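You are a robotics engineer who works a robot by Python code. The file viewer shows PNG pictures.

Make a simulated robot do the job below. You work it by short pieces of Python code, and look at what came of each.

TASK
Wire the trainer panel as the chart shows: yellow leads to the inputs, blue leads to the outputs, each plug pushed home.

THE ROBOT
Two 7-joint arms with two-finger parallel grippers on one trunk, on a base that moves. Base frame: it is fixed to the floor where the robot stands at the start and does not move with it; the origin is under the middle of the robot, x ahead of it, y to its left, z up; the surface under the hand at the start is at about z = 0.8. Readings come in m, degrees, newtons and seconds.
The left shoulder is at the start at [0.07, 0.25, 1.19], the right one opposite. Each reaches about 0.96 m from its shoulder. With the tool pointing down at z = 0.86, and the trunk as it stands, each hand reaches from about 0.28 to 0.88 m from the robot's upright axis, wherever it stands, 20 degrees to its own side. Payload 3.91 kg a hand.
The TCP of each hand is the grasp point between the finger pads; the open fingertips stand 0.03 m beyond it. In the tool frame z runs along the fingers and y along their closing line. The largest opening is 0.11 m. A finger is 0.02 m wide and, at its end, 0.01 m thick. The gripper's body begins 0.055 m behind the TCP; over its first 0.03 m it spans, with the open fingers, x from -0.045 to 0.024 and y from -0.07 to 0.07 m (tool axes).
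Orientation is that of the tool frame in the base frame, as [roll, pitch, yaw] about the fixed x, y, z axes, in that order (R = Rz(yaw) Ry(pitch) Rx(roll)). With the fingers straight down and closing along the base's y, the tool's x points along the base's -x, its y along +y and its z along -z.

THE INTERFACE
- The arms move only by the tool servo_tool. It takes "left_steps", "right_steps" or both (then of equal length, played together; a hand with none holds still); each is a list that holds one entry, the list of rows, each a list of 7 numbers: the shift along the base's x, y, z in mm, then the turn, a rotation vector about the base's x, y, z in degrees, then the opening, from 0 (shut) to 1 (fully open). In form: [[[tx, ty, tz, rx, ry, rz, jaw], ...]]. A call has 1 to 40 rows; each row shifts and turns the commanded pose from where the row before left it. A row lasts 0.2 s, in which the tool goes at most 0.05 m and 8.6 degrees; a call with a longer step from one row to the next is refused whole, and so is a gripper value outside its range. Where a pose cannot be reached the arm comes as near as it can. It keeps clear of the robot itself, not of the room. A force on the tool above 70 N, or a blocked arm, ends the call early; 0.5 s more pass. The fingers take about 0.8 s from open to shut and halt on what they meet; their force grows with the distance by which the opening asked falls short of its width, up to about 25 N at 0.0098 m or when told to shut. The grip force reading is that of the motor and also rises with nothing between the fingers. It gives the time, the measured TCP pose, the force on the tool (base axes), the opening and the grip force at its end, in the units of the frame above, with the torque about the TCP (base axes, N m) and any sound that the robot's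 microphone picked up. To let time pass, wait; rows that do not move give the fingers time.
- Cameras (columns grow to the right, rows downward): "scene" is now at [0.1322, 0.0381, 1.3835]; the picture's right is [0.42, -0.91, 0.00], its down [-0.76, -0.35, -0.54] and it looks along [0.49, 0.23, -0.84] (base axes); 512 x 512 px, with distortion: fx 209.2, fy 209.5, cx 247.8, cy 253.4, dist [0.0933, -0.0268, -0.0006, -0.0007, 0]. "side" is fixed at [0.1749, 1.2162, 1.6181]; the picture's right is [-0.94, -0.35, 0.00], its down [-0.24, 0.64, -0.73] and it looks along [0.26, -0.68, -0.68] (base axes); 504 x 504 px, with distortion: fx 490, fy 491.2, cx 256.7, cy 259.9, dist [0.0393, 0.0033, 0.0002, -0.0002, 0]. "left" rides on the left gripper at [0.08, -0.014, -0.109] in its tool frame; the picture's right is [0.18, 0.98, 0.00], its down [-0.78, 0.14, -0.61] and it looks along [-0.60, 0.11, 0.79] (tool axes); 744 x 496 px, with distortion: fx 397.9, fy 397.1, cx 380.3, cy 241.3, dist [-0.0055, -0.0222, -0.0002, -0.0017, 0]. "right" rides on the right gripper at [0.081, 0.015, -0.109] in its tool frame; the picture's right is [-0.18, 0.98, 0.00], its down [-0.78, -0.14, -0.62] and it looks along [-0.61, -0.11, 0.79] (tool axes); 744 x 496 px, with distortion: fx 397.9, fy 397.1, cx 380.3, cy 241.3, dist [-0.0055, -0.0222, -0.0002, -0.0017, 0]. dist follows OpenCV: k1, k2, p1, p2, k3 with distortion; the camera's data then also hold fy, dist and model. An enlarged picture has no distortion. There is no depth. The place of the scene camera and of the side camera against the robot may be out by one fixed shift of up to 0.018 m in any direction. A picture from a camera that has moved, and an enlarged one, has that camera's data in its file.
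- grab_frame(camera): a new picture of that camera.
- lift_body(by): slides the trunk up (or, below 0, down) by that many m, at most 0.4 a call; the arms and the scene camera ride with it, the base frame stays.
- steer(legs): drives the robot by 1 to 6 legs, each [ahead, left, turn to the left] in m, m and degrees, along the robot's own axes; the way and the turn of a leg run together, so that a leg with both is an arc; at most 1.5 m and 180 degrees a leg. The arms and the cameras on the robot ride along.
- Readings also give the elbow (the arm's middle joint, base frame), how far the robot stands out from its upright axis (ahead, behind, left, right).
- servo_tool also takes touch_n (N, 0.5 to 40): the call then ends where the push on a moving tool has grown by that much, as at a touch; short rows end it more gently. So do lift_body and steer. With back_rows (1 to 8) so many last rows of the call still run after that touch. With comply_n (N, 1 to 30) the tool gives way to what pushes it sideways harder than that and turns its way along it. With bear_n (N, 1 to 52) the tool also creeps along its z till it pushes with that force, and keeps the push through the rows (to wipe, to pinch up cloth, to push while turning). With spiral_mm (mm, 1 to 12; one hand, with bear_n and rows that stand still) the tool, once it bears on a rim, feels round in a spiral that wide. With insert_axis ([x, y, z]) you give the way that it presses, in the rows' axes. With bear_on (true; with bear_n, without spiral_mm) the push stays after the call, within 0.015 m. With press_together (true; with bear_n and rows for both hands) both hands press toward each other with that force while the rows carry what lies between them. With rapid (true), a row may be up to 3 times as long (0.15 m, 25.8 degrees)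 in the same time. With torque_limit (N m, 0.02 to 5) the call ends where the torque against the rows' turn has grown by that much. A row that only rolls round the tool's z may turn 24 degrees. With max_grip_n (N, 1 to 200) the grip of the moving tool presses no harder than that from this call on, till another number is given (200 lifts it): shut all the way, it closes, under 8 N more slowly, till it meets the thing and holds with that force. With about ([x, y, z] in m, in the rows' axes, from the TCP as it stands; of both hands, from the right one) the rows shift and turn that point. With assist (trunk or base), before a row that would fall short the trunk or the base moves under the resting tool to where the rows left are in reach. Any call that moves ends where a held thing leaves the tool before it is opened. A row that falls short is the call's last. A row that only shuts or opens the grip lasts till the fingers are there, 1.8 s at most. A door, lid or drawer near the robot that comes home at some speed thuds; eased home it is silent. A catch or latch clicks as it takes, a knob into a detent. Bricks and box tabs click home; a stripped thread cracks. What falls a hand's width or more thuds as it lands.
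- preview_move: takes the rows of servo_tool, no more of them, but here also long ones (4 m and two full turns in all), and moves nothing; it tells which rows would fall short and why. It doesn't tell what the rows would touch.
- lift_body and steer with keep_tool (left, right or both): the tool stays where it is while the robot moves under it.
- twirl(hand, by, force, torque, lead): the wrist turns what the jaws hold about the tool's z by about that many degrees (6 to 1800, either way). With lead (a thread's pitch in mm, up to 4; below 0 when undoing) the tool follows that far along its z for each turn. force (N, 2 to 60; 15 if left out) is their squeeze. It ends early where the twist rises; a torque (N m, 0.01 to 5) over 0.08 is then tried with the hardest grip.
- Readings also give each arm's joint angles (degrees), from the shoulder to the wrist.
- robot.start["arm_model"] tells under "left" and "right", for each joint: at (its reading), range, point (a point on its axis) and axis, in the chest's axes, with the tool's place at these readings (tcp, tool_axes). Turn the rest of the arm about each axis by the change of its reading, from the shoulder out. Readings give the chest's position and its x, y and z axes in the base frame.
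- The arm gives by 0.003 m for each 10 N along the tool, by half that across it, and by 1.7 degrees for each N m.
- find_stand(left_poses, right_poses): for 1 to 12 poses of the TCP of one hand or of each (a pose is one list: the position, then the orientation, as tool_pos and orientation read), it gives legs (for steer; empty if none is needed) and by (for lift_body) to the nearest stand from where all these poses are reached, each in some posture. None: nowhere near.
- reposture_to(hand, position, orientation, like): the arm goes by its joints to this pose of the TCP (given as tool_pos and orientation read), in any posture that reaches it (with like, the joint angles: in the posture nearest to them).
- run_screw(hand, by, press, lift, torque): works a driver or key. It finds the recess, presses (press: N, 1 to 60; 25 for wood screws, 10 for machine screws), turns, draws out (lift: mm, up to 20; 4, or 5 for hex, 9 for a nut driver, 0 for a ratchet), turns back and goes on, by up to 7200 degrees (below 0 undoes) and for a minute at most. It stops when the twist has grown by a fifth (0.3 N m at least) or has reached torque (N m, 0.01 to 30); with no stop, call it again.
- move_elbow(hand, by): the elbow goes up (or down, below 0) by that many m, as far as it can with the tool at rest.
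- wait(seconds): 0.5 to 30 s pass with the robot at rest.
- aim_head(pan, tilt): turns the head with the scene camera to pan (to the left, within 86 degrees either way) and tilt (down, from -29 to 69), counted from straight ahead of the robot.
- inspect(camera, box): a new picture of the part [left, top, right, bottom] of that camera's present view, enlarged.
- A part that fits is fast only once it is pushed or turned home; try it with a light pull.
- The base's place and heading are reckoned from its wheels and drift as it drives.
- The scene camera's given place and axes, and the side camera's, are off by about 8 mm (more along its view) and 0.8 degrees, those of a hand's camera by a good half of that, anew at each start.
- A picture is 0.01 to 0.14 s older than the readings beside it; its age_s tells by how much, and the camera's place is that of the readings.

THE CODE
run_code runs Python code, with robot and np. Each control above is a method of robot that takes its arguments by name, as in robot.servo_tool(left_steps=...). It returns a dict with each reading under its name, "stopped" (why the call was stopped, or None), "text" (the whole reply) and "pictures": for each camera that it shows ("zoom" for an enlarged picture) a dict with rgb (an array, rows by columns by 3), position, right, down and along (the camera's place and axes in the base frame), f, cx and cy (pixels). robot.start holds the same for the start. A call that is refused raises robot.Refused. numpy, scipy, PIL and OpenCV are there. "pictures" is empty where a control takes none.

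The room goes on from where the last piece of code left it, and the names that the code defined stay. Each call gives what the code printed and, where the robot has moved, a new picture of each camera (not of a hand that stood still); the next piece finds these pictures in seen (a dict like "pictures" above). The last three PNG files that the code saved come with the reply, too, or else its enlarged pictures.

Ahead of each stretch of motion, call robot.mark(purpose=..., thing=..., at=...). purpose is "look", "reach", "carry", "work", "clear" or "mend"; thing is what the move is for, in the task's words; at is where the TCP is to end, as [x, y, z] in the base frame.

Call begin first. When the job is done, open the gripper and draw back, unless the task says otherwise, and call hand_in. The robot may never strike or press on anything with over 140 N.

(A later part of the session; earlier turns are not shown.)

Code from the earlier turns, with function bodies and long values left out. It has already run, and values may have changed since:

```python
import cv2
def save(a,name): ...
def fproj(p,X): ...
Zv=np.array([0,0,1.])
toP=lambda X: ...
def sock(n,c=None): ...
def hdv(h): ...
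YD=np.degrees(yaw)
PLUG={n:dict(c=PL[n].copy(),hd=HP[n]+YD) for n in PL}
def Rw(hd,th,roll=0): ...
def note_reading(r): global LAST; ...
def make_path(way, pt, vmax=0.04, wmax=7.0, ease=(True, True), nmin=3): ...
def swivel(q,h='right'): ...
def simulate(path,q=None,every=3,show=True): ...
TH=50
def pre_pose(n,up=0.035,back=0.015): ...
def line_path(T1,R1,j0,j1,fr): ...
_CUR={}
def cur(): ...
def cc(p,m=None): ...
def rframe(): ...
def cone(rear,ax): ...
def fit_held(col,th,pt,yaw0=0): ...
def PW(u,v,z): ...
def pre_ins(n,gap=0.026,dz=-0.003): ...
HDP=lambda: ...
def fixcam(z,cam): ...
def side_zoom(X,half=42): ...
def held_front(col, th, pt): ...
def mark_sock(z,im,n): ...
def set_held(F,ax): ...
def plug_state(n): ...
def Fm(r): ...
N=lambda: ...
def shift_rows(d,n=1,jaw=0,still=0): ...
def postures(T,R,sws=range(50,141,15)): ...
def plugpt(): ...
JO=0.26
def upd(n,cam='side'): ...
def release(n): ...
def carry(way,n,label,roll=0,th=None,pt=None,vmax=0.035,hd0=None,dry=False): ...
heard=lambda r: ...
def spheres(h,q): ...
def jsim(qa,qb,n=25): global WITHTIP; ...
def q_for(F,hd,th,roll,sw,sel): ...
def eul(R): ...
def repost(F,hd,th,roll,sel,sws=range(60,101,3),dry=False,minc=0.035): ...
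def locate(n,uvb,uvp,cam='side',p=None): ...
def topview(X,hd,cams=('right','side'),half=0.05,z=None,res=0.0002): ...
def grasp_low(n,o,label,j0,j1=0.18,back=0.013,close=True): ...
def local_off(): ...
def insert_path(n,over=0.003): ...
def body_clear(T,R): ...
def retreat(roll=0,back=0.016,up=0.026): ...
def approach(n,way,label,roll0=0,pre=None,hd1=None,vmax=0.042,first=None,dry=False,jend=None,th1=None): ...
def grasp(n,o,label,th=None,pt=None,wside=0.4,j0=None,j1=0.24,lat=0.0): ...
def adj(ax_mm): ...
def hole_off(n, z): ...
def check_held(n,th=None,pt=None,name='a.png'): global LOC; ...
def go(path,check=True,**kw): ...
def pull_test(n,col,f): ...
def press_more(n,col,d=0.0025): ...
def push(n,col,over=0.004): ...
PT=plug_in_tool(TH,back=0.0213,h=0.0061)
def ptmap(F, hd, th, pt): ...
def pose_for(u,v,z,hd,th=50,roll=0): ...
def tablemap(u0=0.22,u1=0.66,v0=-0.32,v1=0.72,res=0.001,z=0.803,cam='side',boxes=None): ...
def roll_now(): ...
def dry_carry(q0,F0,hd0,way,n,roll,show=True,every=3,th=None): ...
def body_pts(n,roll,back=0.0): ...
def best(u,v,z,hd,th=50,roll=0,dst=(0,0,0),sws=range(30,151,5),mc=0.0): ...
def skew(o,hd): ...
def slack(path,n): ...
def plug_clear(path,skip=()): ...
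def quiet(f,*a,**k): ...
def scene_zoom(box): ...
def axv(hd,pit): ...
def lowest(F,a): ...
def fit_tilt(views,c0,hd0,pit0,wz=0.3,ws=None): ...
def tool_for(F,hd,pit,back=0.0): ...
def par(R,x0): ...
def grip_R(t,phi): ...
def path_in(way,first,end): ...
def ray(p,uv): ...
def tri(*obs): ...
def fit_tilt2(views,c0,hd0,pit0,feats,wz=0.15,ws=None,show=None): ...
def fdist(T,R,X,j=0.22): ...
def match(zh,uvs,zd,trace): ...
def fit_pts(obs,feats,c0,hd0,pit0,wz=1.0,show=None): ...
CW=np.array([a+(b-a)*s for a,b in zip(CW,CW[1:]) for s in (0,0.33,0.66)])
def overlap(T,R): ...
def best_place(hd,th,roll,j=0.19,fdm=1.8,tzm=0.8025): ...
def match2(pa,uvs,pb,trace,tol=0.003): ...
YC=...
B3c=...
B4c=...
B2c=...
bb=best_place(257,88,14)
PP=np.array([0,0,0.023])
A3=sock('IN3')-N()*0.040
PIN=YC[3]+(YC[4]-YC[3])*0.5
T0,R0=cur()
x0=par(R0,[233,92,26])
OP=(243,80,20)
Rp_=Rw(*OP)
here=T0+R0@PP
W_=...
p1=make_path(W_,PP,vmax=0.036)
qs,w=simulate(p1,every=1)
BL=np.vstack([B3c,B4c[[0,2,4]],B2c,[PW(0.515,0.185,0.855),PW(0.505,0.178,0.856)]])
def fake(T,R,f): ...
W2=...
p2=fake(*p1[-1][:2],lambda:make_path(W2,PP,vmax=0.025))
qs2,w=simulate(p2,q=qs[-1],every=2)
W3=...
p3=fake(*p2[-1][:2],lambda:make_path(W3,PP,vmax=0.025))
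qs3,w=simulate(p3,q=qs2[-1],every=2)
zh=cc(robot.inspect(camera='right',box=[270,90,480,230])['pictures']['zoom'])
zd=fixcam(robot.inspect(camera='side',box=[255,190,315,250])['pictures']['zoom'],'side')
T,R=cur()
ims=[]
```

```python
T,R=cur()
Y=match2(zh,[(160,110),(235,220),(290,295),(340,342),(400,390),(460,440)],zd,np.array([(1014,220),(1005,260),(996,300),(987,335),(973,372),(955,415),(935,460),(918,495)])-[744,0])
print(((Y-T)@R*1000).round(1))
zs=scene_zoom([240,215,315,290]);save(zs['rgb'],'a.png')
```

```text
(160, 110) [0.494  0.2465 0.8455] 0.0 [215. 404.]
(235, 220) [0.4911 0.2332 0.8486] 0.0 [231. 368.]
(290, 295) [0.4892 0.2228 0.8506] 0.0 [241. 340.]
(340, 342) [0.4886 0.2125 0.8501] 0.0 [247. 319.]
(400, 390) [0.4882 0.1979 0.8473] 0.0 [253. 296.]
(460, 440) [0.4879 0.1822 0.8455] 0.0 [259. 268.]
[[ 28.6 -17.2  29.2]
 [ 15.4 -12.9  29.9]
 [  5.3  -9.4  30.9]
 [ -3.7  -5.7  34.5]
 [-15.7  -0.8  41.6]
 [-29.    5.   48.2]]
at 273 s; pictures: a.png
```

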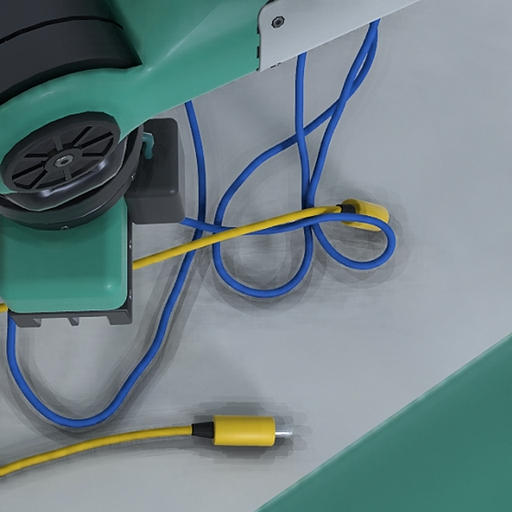

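```python
T1=T+R@[0,-0.0065,0.0098]
path=line_path(T1,R,0.24,0.2,[0.5,0.9,1.0])+[(T1,R,0.0)]
robot.mark(purpose='mend',thing='pinch the cable of the IN 3 lead',at=list(T1))
r=go(path);wd=r['right_gripper_width'];print(wd)
assert 0.002<wd<0.006
T,R=cur();PIN=T+R@PP
W2=[(PIN,*OP,0),(PW(0.491,0.222,0.905),242,78,18,0),(PW(0.493,0.255,0.965),240,73,12,0),(PW(0.485,0.295,1.018),235,70,6,0)]
p2=make_path(W2,PP,vmax=0.022);qs2,w=simulate(p2,show=False);print(w,len(p2));assert w['err']<1
robot.mark(purpose='mend',thing='lift the yellow plug out of the blue curl by its cable',at=list(p2[-1][0]))
r=go(p2)
zd=fixcam(robot.inspect(camera='side',box=[230,150,350,270])['pictures']['zoom'],'side')
zs=scene_zoom([200,185,310,295]);save(np.hstack([zd['rgb'][:500],zs['rgb'][:500]]),'a.png')
```

```text
rows 4 t 274.4 stop None err [ 0.6 -1.6  0.4] 0.16 F [ 0.5 -0.6  0.4] w 0.0028 24.6 q [  82   62 -108  133   55  -92 -155] sw81 {'chart': 129, 'panel': 138, 'hpanel': 108, 'table': 105, 'me': 218} []
0.0028
{'chart': 117, 'panel': 110, 'hpanel': 44, 'table': 105, 'me': 205, 'err': 0} 12
rows 11 t 277.6 stop None err [-0.4  1.1 -1. ] 0.35 F [ 1.6 -0.2  0.2] w 0.0028 25.1 q [ 103   48 -100  123  102 -105 -150] sw82 {'chart': 117, 'panel': 129, 'hpanel': 49, 'table': 283, 'me': 204} []
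at 278 s; pictures: scene, right, side, a.png
```

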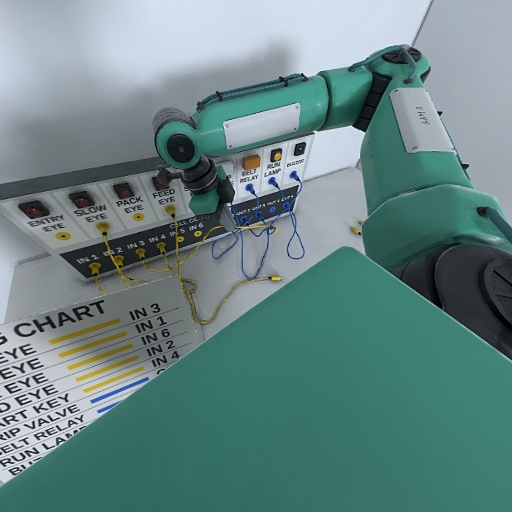

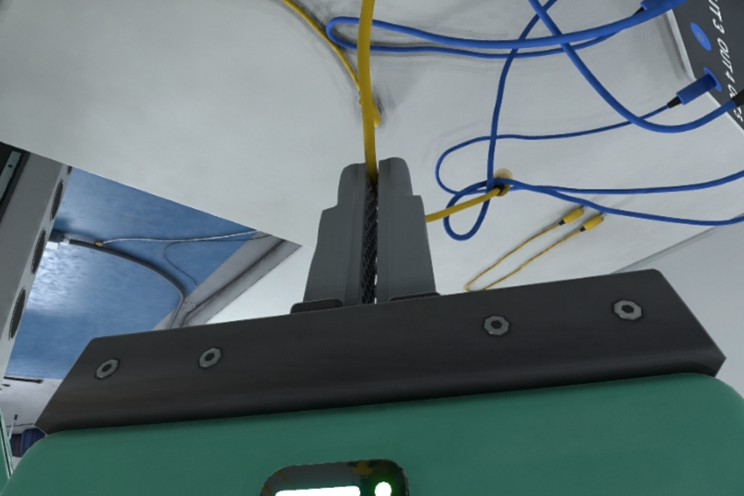

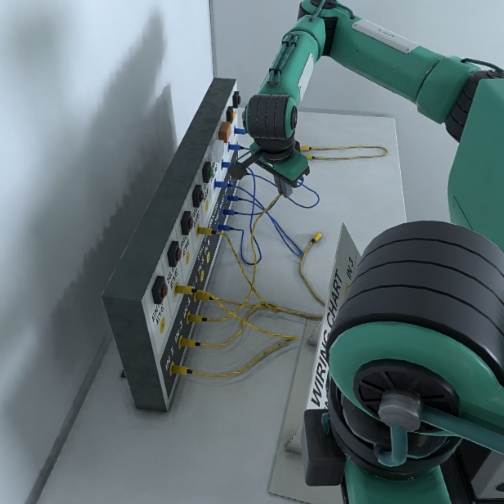

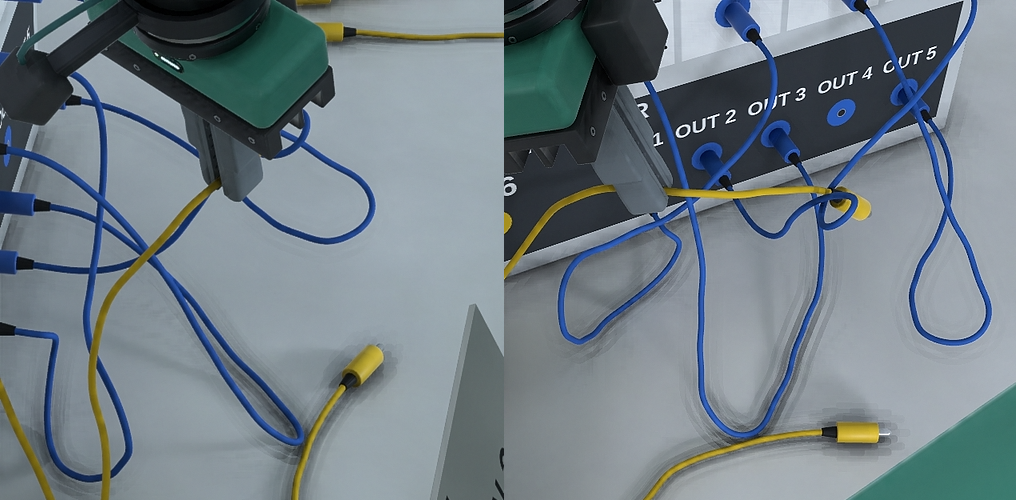

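```python
zh=cc(robot.inspect(camera='right',box=[415,145,565,245])['pictures']['zoom'])
zs=scene_zoom([256,212,286,242])
save(zh['rgb'],'a.png');save(zs['rgb'],'b.png')
zd=fixcam(robot.inspect(camera='side',box=[275,160,315,200])['pictures']['zoom'],'side');save(zd['rgb'],'c.png')
print(toP(cur()[0]+cur()[1]@PP))
```

```text
[0.4848 0.2957 1.0174]
at 278 s; pictures: a.png, b.png, c.png
```

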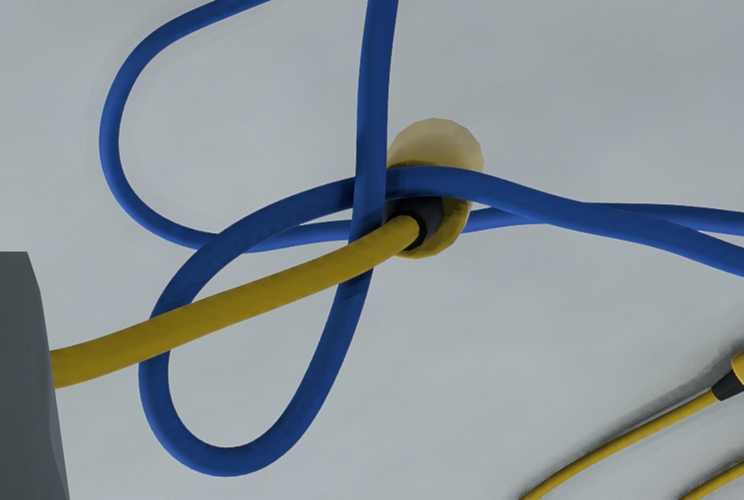

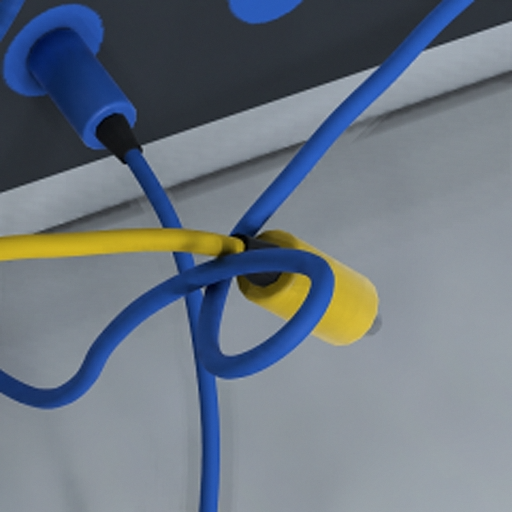

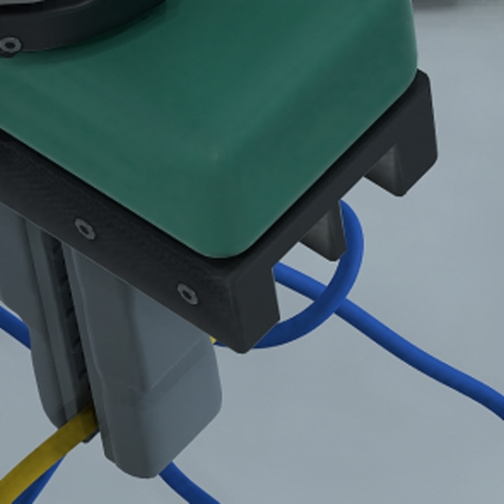

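```python
Xr,e=tri((zh,(405,230)),(zs,(240,245)));print('relief end',toP(Xr).round(4),e)
Xf,e=tri((zh,(436,160)),(zs,(350,316)));print('front',toP(Xf).round(4),e)
Xc,e=tri((zh,(368,192)),(zs,(218,275)));print('crossing',toP(Xc).round(4),e)
print('curl');CU=match2(zh,[(352,290),(310,400),(260,455),(190,450),(152,380),(185,275),(280,213)],zs,[(218,272),(260,260),(300,260),(322,280),(310,315),(275,348),(235,368),(212,355),(210,315),(225,270)])
print('buzzer');BZ=match2(zh,[(440,182),(520,205),(620,228),(740,262)],zs,[(235,245),(260,215),(310,150),(380,80),(455,0)])
print('out2');O2=match2(zh,[(370,130),(375,60),(382,5)],zs,[(218,272),(170,288),(125,320),(95,365),(70,393),(40,398),(0,380)])
print('yellow');YY=match2(zh,[(350,258),(250,297),(150,337),(60,368)],zs,[(240,245),(200,242),(150,240),(80,243),(0,248)])
print(toP(sock('BUZZER')),toP(sock('OUT2')))
```

```text
relief end [0.4881 0.1772 0.9623] [np.float64(0.0004566658881477454), np.float64(0.0004566658881477662)]
front [0.4872 0.1506 0.9345] [np.float64(0.00024026628185327482), np.float64(0.00024026628185321855)]
crossing [0.4872 0.1819 0.9574] [np.float64(0.0006141726035328697), np.float64(0.0006141726035330613)]
curl
(352, 290) [0.4794 0.1804 0.9675] 0.0 [251. 263.]
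(310, 400) [0.468  0.1784 0.9774] 0.1 [300. 260.]
(260, 455) [0.4623 0.1858 0.9855] 0.0 [285. 260.]
(190, 450) [0.4534 0.1866 0.9797] 0.0 [305. 320.]
(152, 380) [0.4552 0.1944 0.9724] 0.0 [255. 358.]
(185, 275) [0.4638 0.1923 0.9601] 0.7 [235. 368.]
(280, 213) [0.4736 0.1795 0.9495] 0.0 [262. 355.]
buzzer
(440, 182) [0.4937 0.1743 0.9564] 0.2 [235. 245.]
(520, 205) [0.4989 0.1639 0.9589] 0.0 [271. 201.]
(620, 228) [0.506  0.1506 0.9615] 0.0 [315. 145.]
(740, 262) [0.5141 0.1315 0.9642] 0.0 [383.  77.]
out2
(370, 130) [0.4922 0.188  0.9532] 0.0 [171. 288.]
(375, 60) [0.4968 0.1897 0.9455] 0.0 [147. 304.]
(382, 5) [0.5007 0.1906 0.9393] 0.0 [130. 316.]
yellow
(350, 258) [0.4857 0.194  0.9729] 0.0 [168. 241.]
(250, 297) [0.481  0.215  0.9853] 0.0 [ 79. 243.]
(150, 337) [0.4764 0.2324 0.9955] 0.0 [  2. 248.]
(60, 368) [0.4701 0.2379 0.9998] 2.8 [  0. 248.]
[ 0.6471 -0.001   0.9845] [0.6471 0.1828 0.8601]
at 278 s; pictures: none, as the robot has not moved
```

```python
W2=[(PIN,235,70,6,0),(PW(0.445,0.29,1.0),232,70,3,0),(PW(0.40,0.305,0.99),228,70,0,0)]
p2=make_path(W2,PP,vmax=0.012,ease=(False,False));qs2,w=simulate(p2,show=False);print(w,len(p2),[round(np.linalg.norm(T+R@PP-A3),3) for T,R,j in p2]);assert w['err']<1 and w['chart']>40
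robot.mark(purpose='mend',thing='slide the yellow plug off the blue curl',at=list(p2[-1][0]))
r=go(p2,touch_n=4)
print(toP(cur()[0]+cur()[1]@PP))
zd=fixcam(robot.inspect(camera='side',box=[240,150,360,270])['pictures']['zoom'],'side')
zs=scene_zoom([200,195,310,305]);save(np.hstack([zd['rgb'][:500],zs['rgb'][:500]]),'a.png')
```

```text
{'chart': 70, 'panel': 124, 'hpanel': 45, 'table': 258, 'me': 190, 'err': 0} 9 [np.float64(0.309), np.float64(0.313), np.float64(0.317), np.float64(0.321), np.float64(0.324), np.float64(0.327), np.float64(0.329), np.float64(0.332), np.float64(0.334)]
rows 8 t 281.9 stop None err [-0.4 -2.5 -1. ] 0.36 F [-0.7 -0.9 -0.7] w 0.0028 25.4 q [ 100   50 -101  134  106  -97 -136] sw82 {'chart': 74, 'panel': 162, 'hpanel': 108, 'table': 260, 'me': 185} []
[0.3991 0.3027 0.9889]
at 282 s; pictures: scene, right, side, a.png
```

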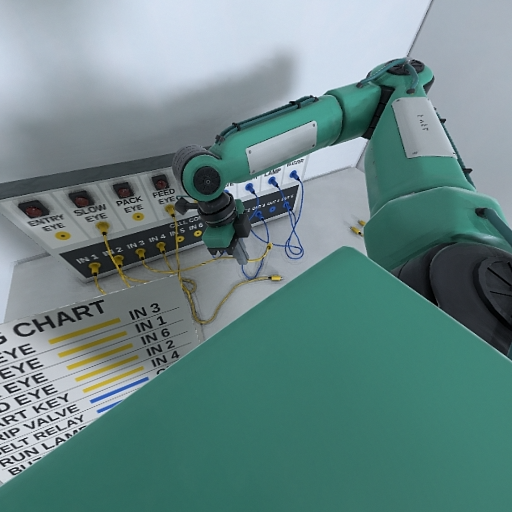

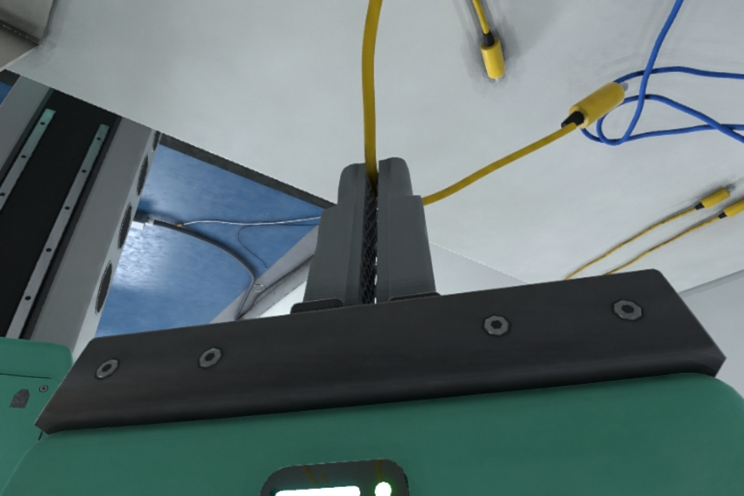

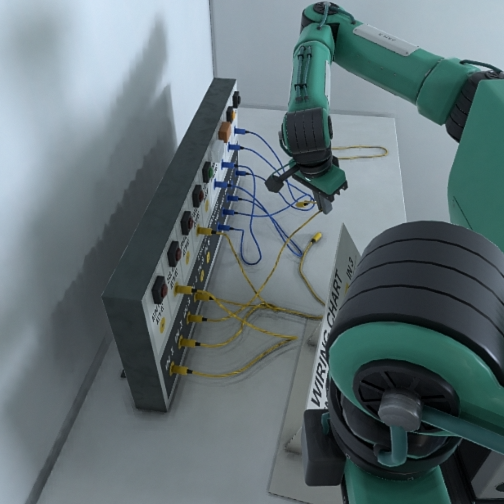

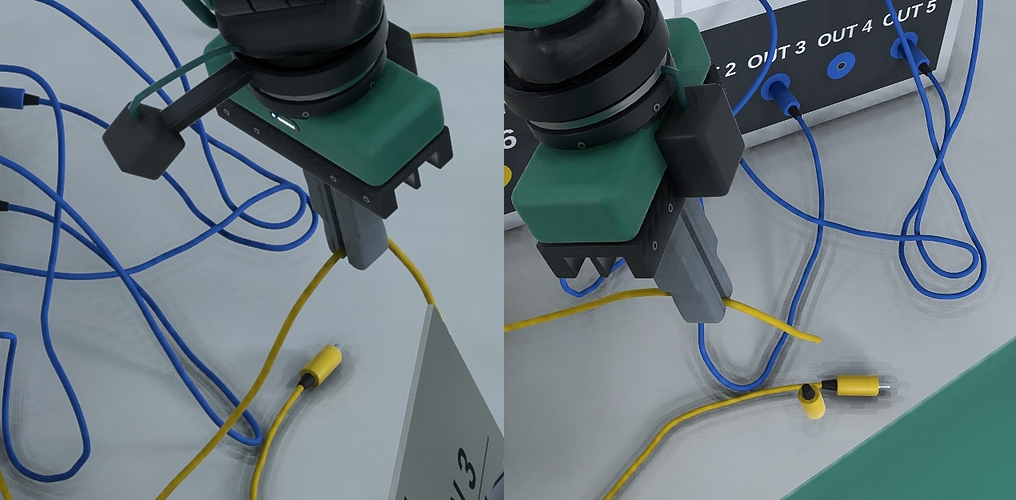

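```python
zs=scene_zoom([230,235,300,305]);zh=cc(robot.grab_frame(camera='right')['pictures']['right'])
save(zs['rgb'],'a.png');save(zh['rgb'],'b.png')
zd=fixcam(robot.inspect(camera='side',box=[290,180,370,260])['pictures']['zoom'],'side');save(zd['rgb'],'c.png')
```

```text
at 286 s; pictures: a.png, b.png, c.png
```

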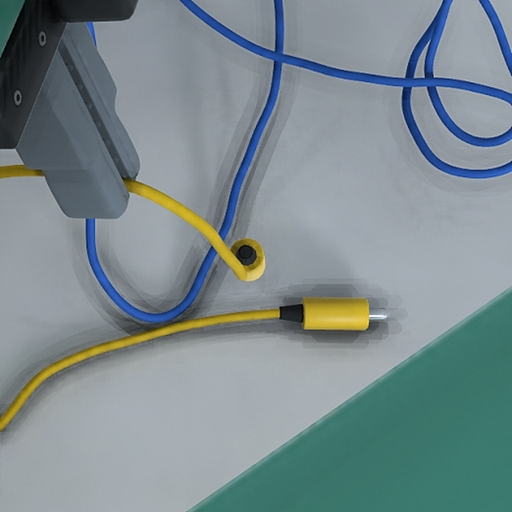

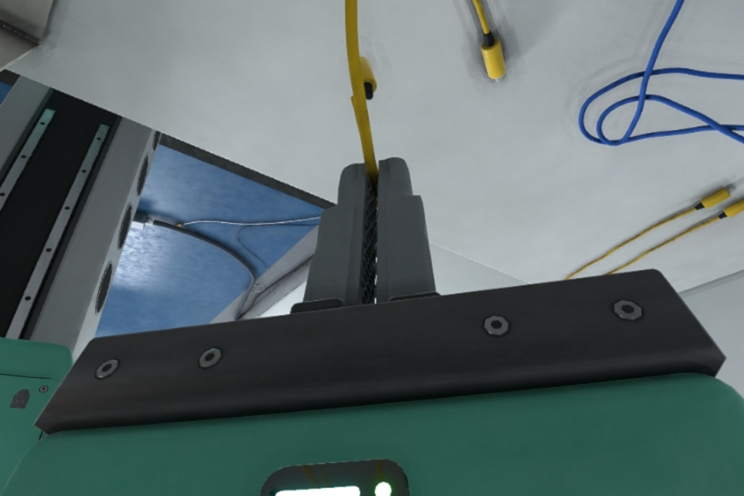

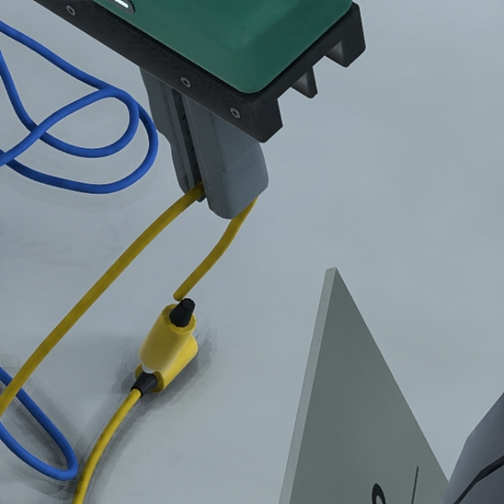

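```python
r=note_reading(robot.wait(seconds=4));print(r['clock'],heard(r))
ims=[]
for k in range(3):
    zd=fixcam(robot.inspect(camera='side',box=[300,200,350,250])['pictures']['zoom'],'side');ims.append(zd['rgb'][:500])
save(np.hstack(ims),'a.png')
zs=scene_zoom([230,235,300,305]);save(zs['rgb'],'b.png')
```

```text
292.5 []
at 293 s; pictures: scene, side, a.png, b.png
```

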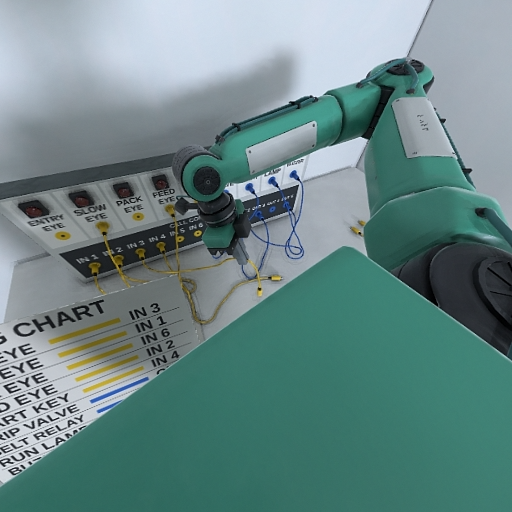

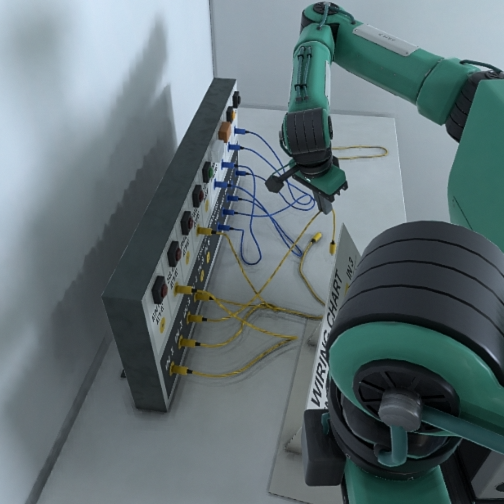

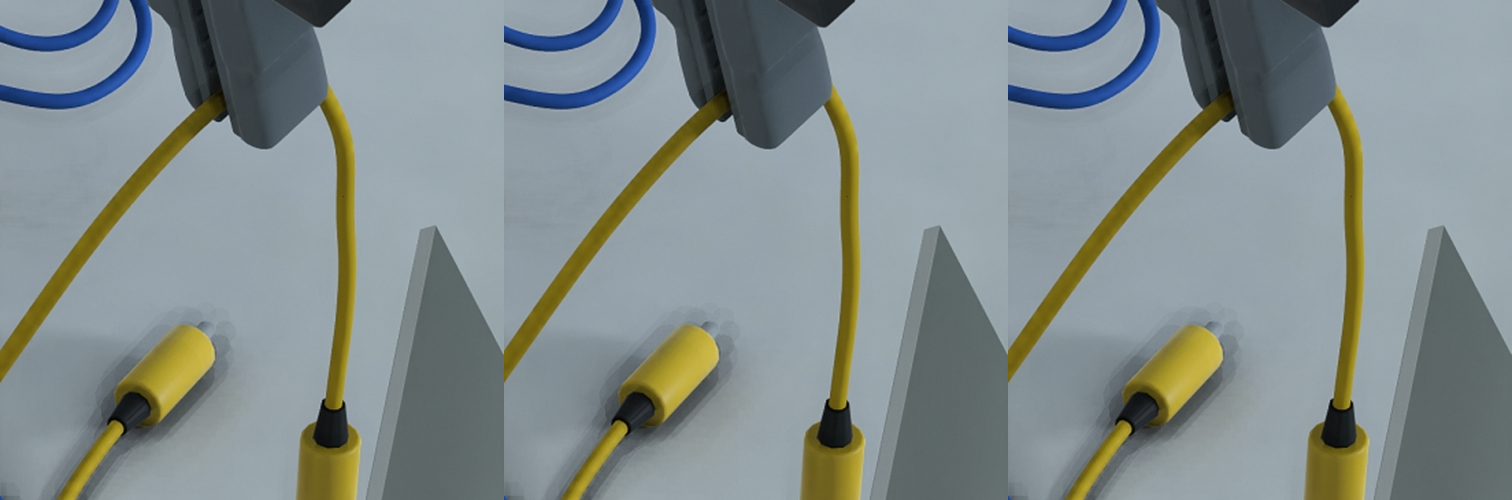

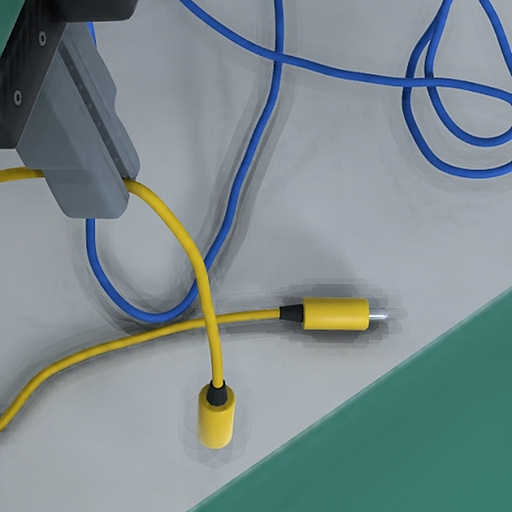

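```python
zd=fixcam(robot.inspect(camera='side',box=[312,225,352,265])['pictures']['zoom'],'side')
Xr,e=tri((zs,(218,386)),(fixcam(robot.inspect(camera='side',box=[300,200,350,250])['pictures']['zoom'],'side'),(336,405)));print(toP(Xr),e)
c0=Xr-Zv*0.024
t7=fit_tilt2([zs,zd],c0,230,85,[],wz=0.0);save(t7['im'],'a.png');print(toP(t7['F']+t7['a']*0.0095))
```

```text
[0.37   0.2677 0.8719] [np.float64(0.0007118032140426398), np.float64(0.0007118032140425974)]
front [0.3692 0.2668 0.8352] hd 211.8 pitch 86.5 med 0.40 low 26.2
[0.3688 0.2665 0.8257]
at 293 s; pictures: a.png
```

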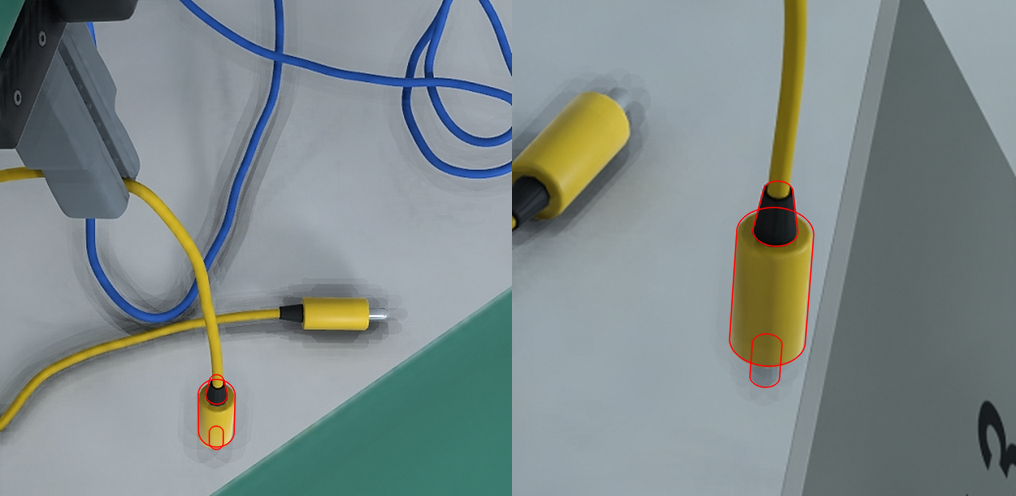

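```python
tip=np.array([0.366,0.262,0.80]);dd=np.array([np.cos(np.radians(44)),np.sin(np.radians(44)),0])
arc=lambda a,r_:PW(*(tip+r_*(dd*np.cos(np.radians(a))+np.array([0,0,1])*np.sin(np.radians(a)))))
W3=[(PIN,228,70,0,0),(arc(74,0.169),226,72,0,0),(arc(60,0.171),224,78,0,0),(arc(44,0.172),223,84,0,0),(arc(29,0.172),223,88,0,0),(arc(16,0.171),223,88,0,0)]
p3=make_path(W3,PP,vmax=0.022);qs3,w=simulate(p3,show=False);print(w,len(p3),[round(np.linalg.norm(T+R@PP-A3),3) for T,R,j in p3],plug_clear(p3),toP(W3[-1][0]))
assert w['err']<1 and w['chart']>40 and w['hpanel']>25
p3.append((p3[-1][0],p3[-1][1],JO))
robot.mark(purpose='mend',thing='lay the freed yellow plug flat on the table',at=list(p3[-1][0]))
r=go(p3)
zd=fixcam(robot.inspect(camera='side',box=[285,225,355,295])['pictures']['zoom'],'side')
zs=scene_zoom([200,245,290,335]);save(np.hstack([zd['rgb'][:500],zs['rgb'][:500]]),'a.png')
```

```text
{'chart': 67, 'panel': 88, 'hpanel': 51, 'table': 121, 'me': 188, 'err': 0} 13 [np.float64(0.335), np.float64(0.335), np.float64(0.334), np.float64(0.318), np.float64(0.297), np.float64(0.277), np.float64(0.257), np.float64(0.239), np.float64(0.224), np.float64(0.212), np.float64(0.204), np.float64(0.201), np.float64(0.2)] {} [0.4842 0.3762 0.8471]
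rows 13 t 295.5 stop None err [-0.1  0.3 -0.2] 0.4 F [ 0.4 -0.8  0.4] w 0.0285 0.1 q [  86   44 -107  122   79  -77 -134] sw81 {'chart': 83, 'panel': 90, 'hpanel': 60, 'table': 122, 'me': 198} []
at 296 s; pictures: scene, right, side, a.png
```

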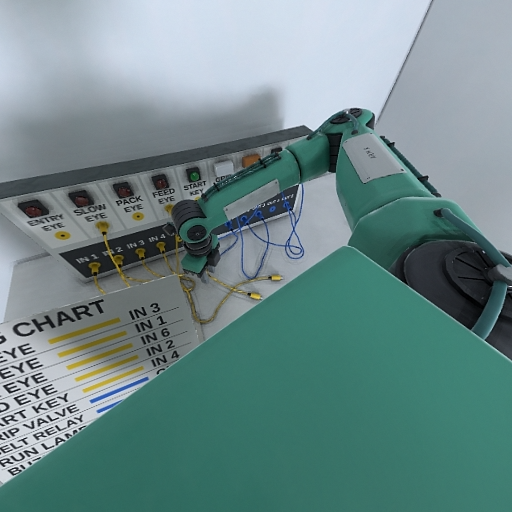

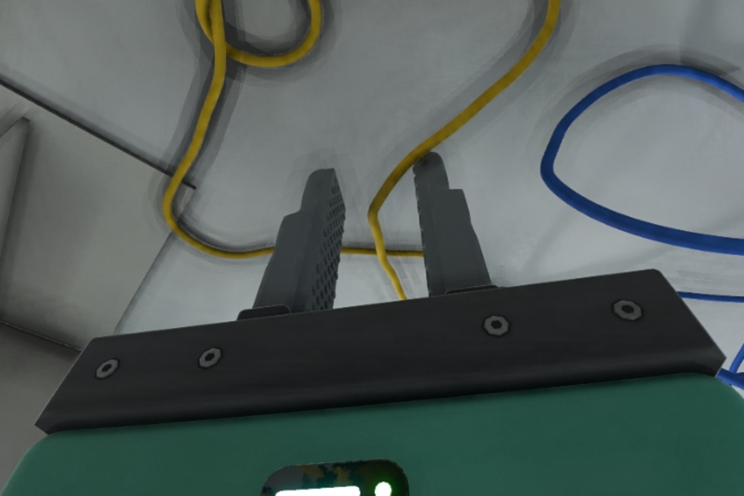

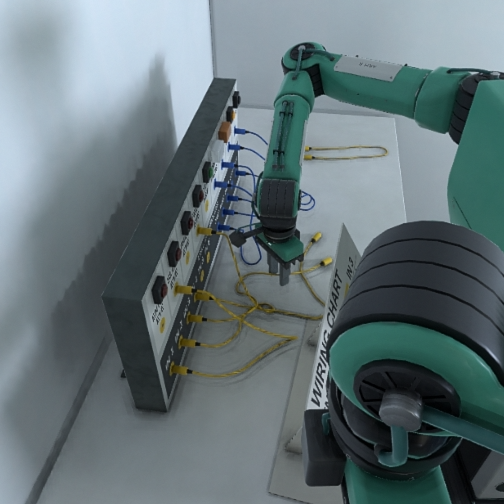

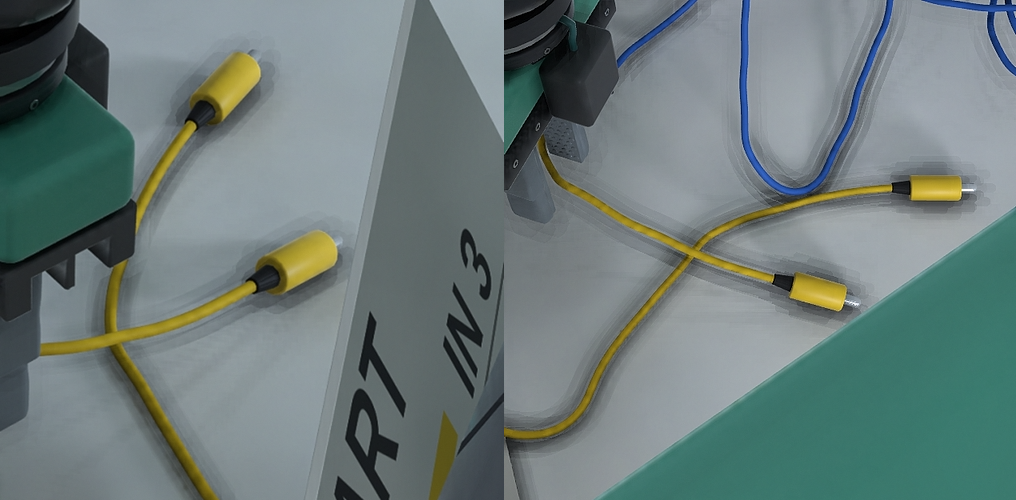

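```python
locate('Y4b',(298,262),(338,241),p=zd);o=upd('Y4b','side');PLUG['Y4b']=dict(c=o['c'],hd=o['hd'])
hd=(o['hd']-YD)%360;print(hd)
T,R=cur();here=T+R@PT
W_=[(here,223,88,0,JO),(here+Zv*0.026+R[:,1]*0.004,223,85,0,JO),(PW(0.425,0.32,0.862),hd,64,0,JO),(pre_pose('Y4b',0.033,0.014),hd,TH,0,JO)]
p=make_path(W_,PT,vmax=0.035);qs,w=simulate(p,every=2);print(w,len(p),plug_clear(p))
assert w['err']<1 and w['chart']>40
robot.mark(purpose='reach',thing='other plug of the IN 3 lead',at=list(p[-1][0]))
r=go(p)
o=upd('Y4b','right')
save(topview(o['c'],o['hd'],cams=('right',)),'a.png')
```

```text
Y4b side [0.3817 0.2717 0.8069] -137.3 med 0.11 moved [ 1.7  1.6 -0. ] -1.1
222.72215054790414
0 [0.485 0.377 0.87 ] [  86   44 -107  121   79  -77 -134] sw81 e0.000 {'chart': 85, 'panel': 87, 'hpanel': 58, 'table': 120, 'me': 197}
2 [0.489 0.375 0.896] [  89   43 -106  120   85  -81 -136] sw81 e0.000 {'chart': 97, 'panel': 73, 'hpanel': 39, 'table': 146, 'me': 196}
4 [0.465 0.355 0.895] [  89   41 -107  118   94  -88 -137] sw80 e0.000 {'chart': 98, 'panel': 69, 'hpanel': 61, 'table': 142, 'me': 193}
6 [0.434 0.327 0.888] [  88   41 -110  118  100  -94 -137] sw78 e0.000 {'chart': 94, 'panel': 73, 'hpanel': 81, 'table': 123, 'me': 193}
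8 [0.41  0.299 0.867] [  86   42 -113  117  101  -97 -137] sw77 e0.000 {'chart': 100, 'panel': 82, 'hpanel': 100, 'table': 81, 'me': 194}
9 [0.406 0.294 0.863] [  85   42 -114  117  101  -97 -137] sw76 e0.000 {'chart': 102, 'panel': 84, 'hpanel': 103, 'table': 75, 'me': 194}
{'chart': 85, 'panel': 68, 'hpanel': 39, 'table': 75, 'me': 193, 'err': 0} 10 {'FEED': 71}
rows 9 t 297.8 stop None err [ 0.7 -0.4  1.6] 0.57 F [ 0.  -0.3 -0.3] w 0.0285 0.0 q [  84   43 -113  118  100  -97 -136] sw77 {'chart': 99, 'panel': 87, 'hpanel': 106, 'table': 80, 'me': 196} []
Y4b right [0.3335 0.2382 0.8069] -108.9 med 0.42 moved [-48.2 -33.5   0. ] 28.4
at 298 s; pictures: scene, right, side, a.png
```

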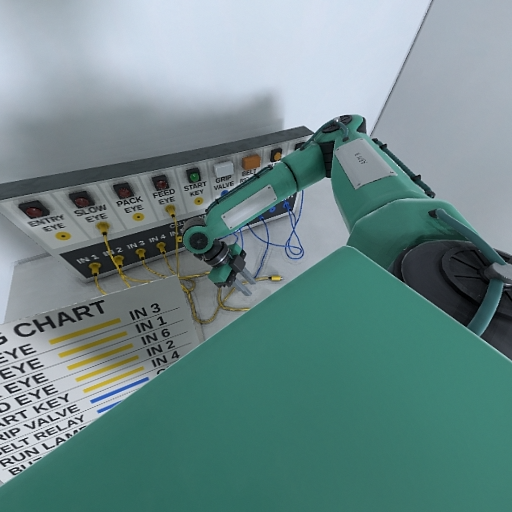

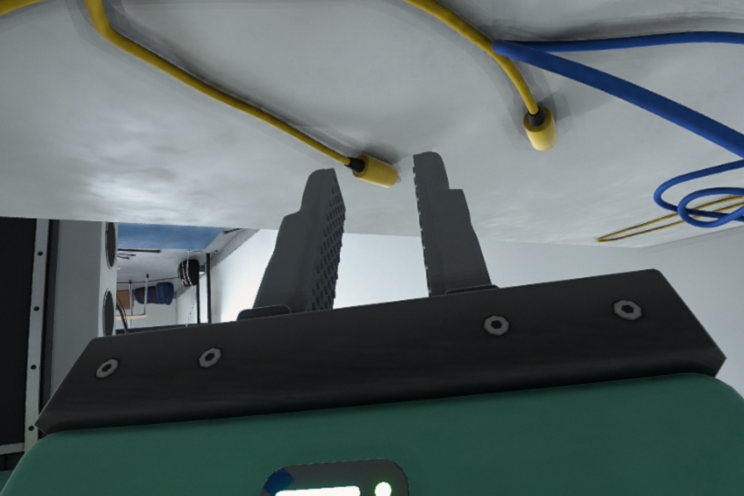

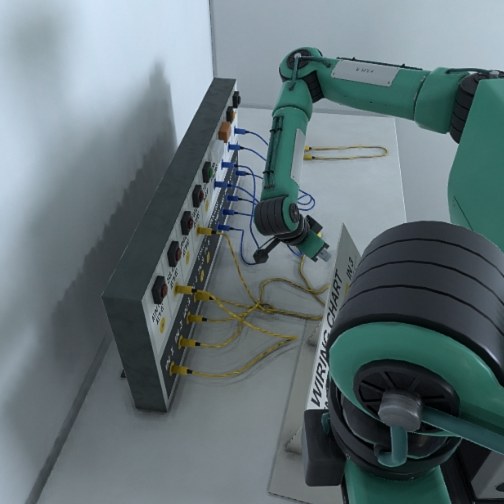

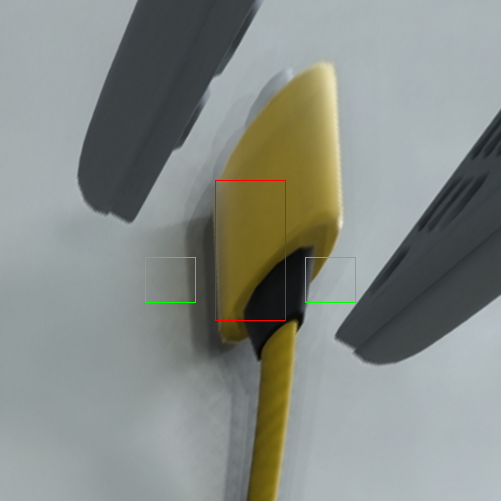

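```python
PLUG['Y4b']=dict(c=o['c'],hd=o['hd']);o=upd('Y4b','right');save(o['im'],'a.png')
c=toP(o['c'])
for hd in (250,245,240,236):
    o2=skew(o,hd);R=Rw(hd,TH);T=o2['c']+hdv(o2['hd'])*0.014-R@PT
    qs,w=simulate(line_path(T,R,JO,JO,[0.2,0.5,0.8,1.0]),show=False);print(hd,w,qs[-1].round(0))
```

```text
Y4b right [0.3333 0.2381 0.8069] -109.0 med 0.47 moved [-0.1 -0.2  0. ] -0.0
250 {'chart': 44, 'panel': 85, 'hpanel': 103, 'table': 42, 'me': 156, 'err': 0} [  81.   40. -122.  130.   82.  -99. -144.]
245 {'chart': 52, 'panel': 85, 'hpanel': 103, 'table': 42, 'me': 162, 'err': 0} [  81.   41. -121.  129.   84.  -98. -142.]
240 {'chart': 62, 'panel': 85, 'hpanel': 103, 'table': 42, 'me': 168, 'err': 0} [  81.   43. -120.  128.   86.  -97. -140.]
236 {'chart': 70, 'panel': 85, 'hpanel': 103, 'table': 42, 'me': 172, 'err': 0} [  80.   44. -120.  128.   88.  -96. -138.]
at 298 s; pictures: a.png
```

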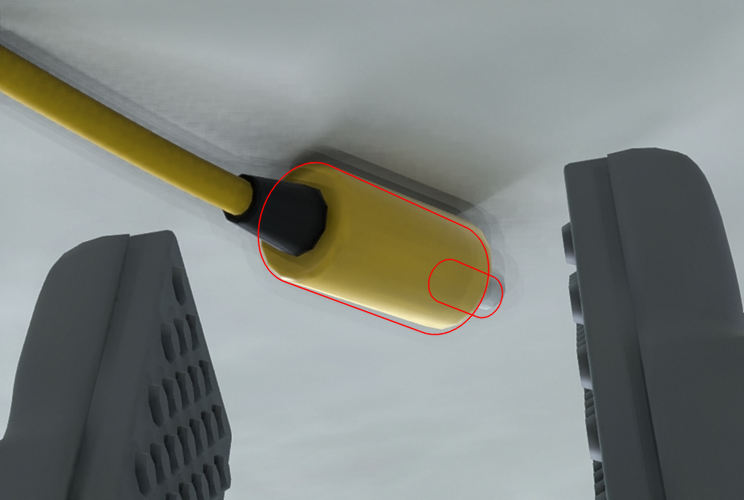

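```python
PLUG['Y4b']=dict(c=o['c'],hd=o['hd'])
W_=[(plugpt(),222.7,TH,0,JO),(pre_pose('Y4b',0.026,0.010),245,TH,0,JO)]
p=make_path(W_,PT,vmax=0.035);qs,w=simulate(p,show=False);print(w,len(p));assert w['err']<1 and w['chart']>35
robot.mark(purpose='reach',thing='other plug of the IN 3 lead',at=list(p[-1][0]))
r=go(p)
o=upd('Y4b','right')
save(np.hstack([topview(o['c'],o['hd'],cams=('right',))[:496],o['im'][:496]]),'a.png')
```

```text
{'chart': 40, 'panel': 85, 'hpanel': 103, 'table': 68, 'me': 153, 'err': 0} 7
rows 6 t 299.3 stop None err [-0.1  0.9 -1.7] 0.21 F [ 0.2 -0.6 -0.6] w 0.0285 0.0 q [  83   41 -119  131   88 -100 -141] sw77 {'chart': 38, 'panel': 94, 'hpanel': 207, 'table': 67, 'me': 150} []
Y4b right [0.3342 0.2387 0.8069] -110.7 med 0.38 moved [0.8 0.6 0. ] -1.7
at 299 s; pictures: scene, right, side, a.png
```

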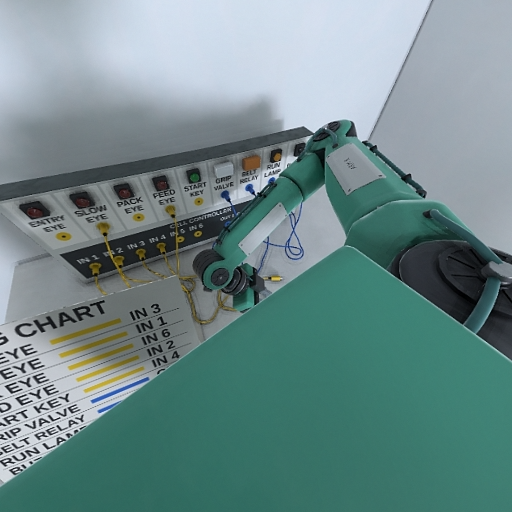

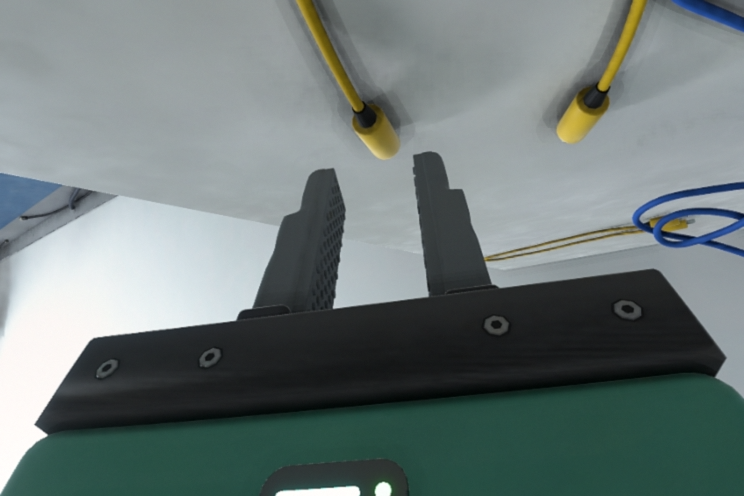

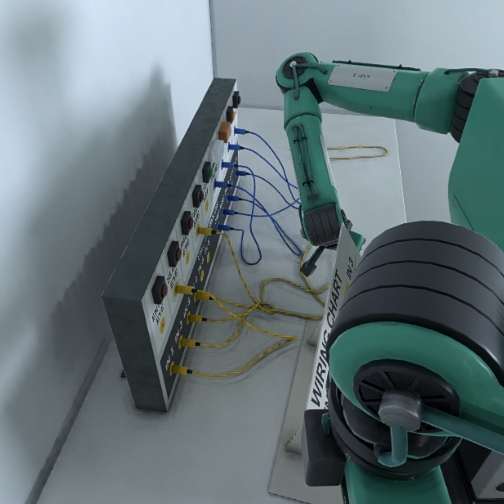

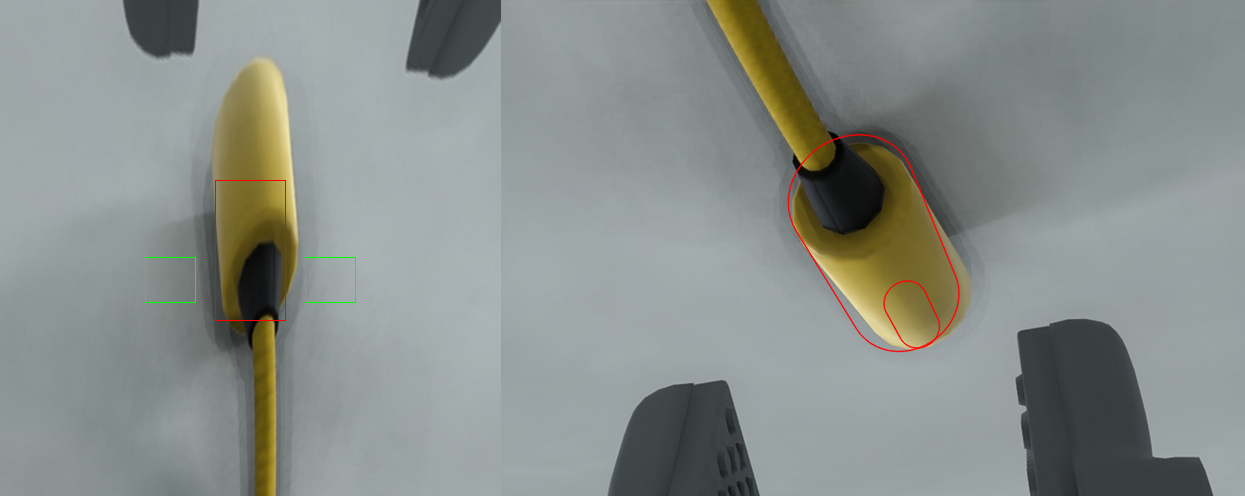

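```python
zz=o['z'];ofs=np.array([501,0])
pts=np.array([(795,205),(800,228),(830,270),(865,322),(885,342),(910,349),(940,338),(962,318),(971,295),(965,272),(940,225),(908,168),(890,150),(868,144)])-ofs
t8=fit_pts([(zz,pts,1.0)],[(zz,0.038,np.array([816,155.])-ofs,0.7)],o['c'],250,0.5,wz=0.6,show=[zz]);save(t8['im'],'a.png')
print(toP(t8['F']-t8['a']*0.014))
```

```text
front [0.3298 0.2233 0.806 ] hd 252.2 pitch 1.6 med 0.16 low -0.9
[0.3341 0.2366 0.8064]
at 299 s; pictures: a.png
```

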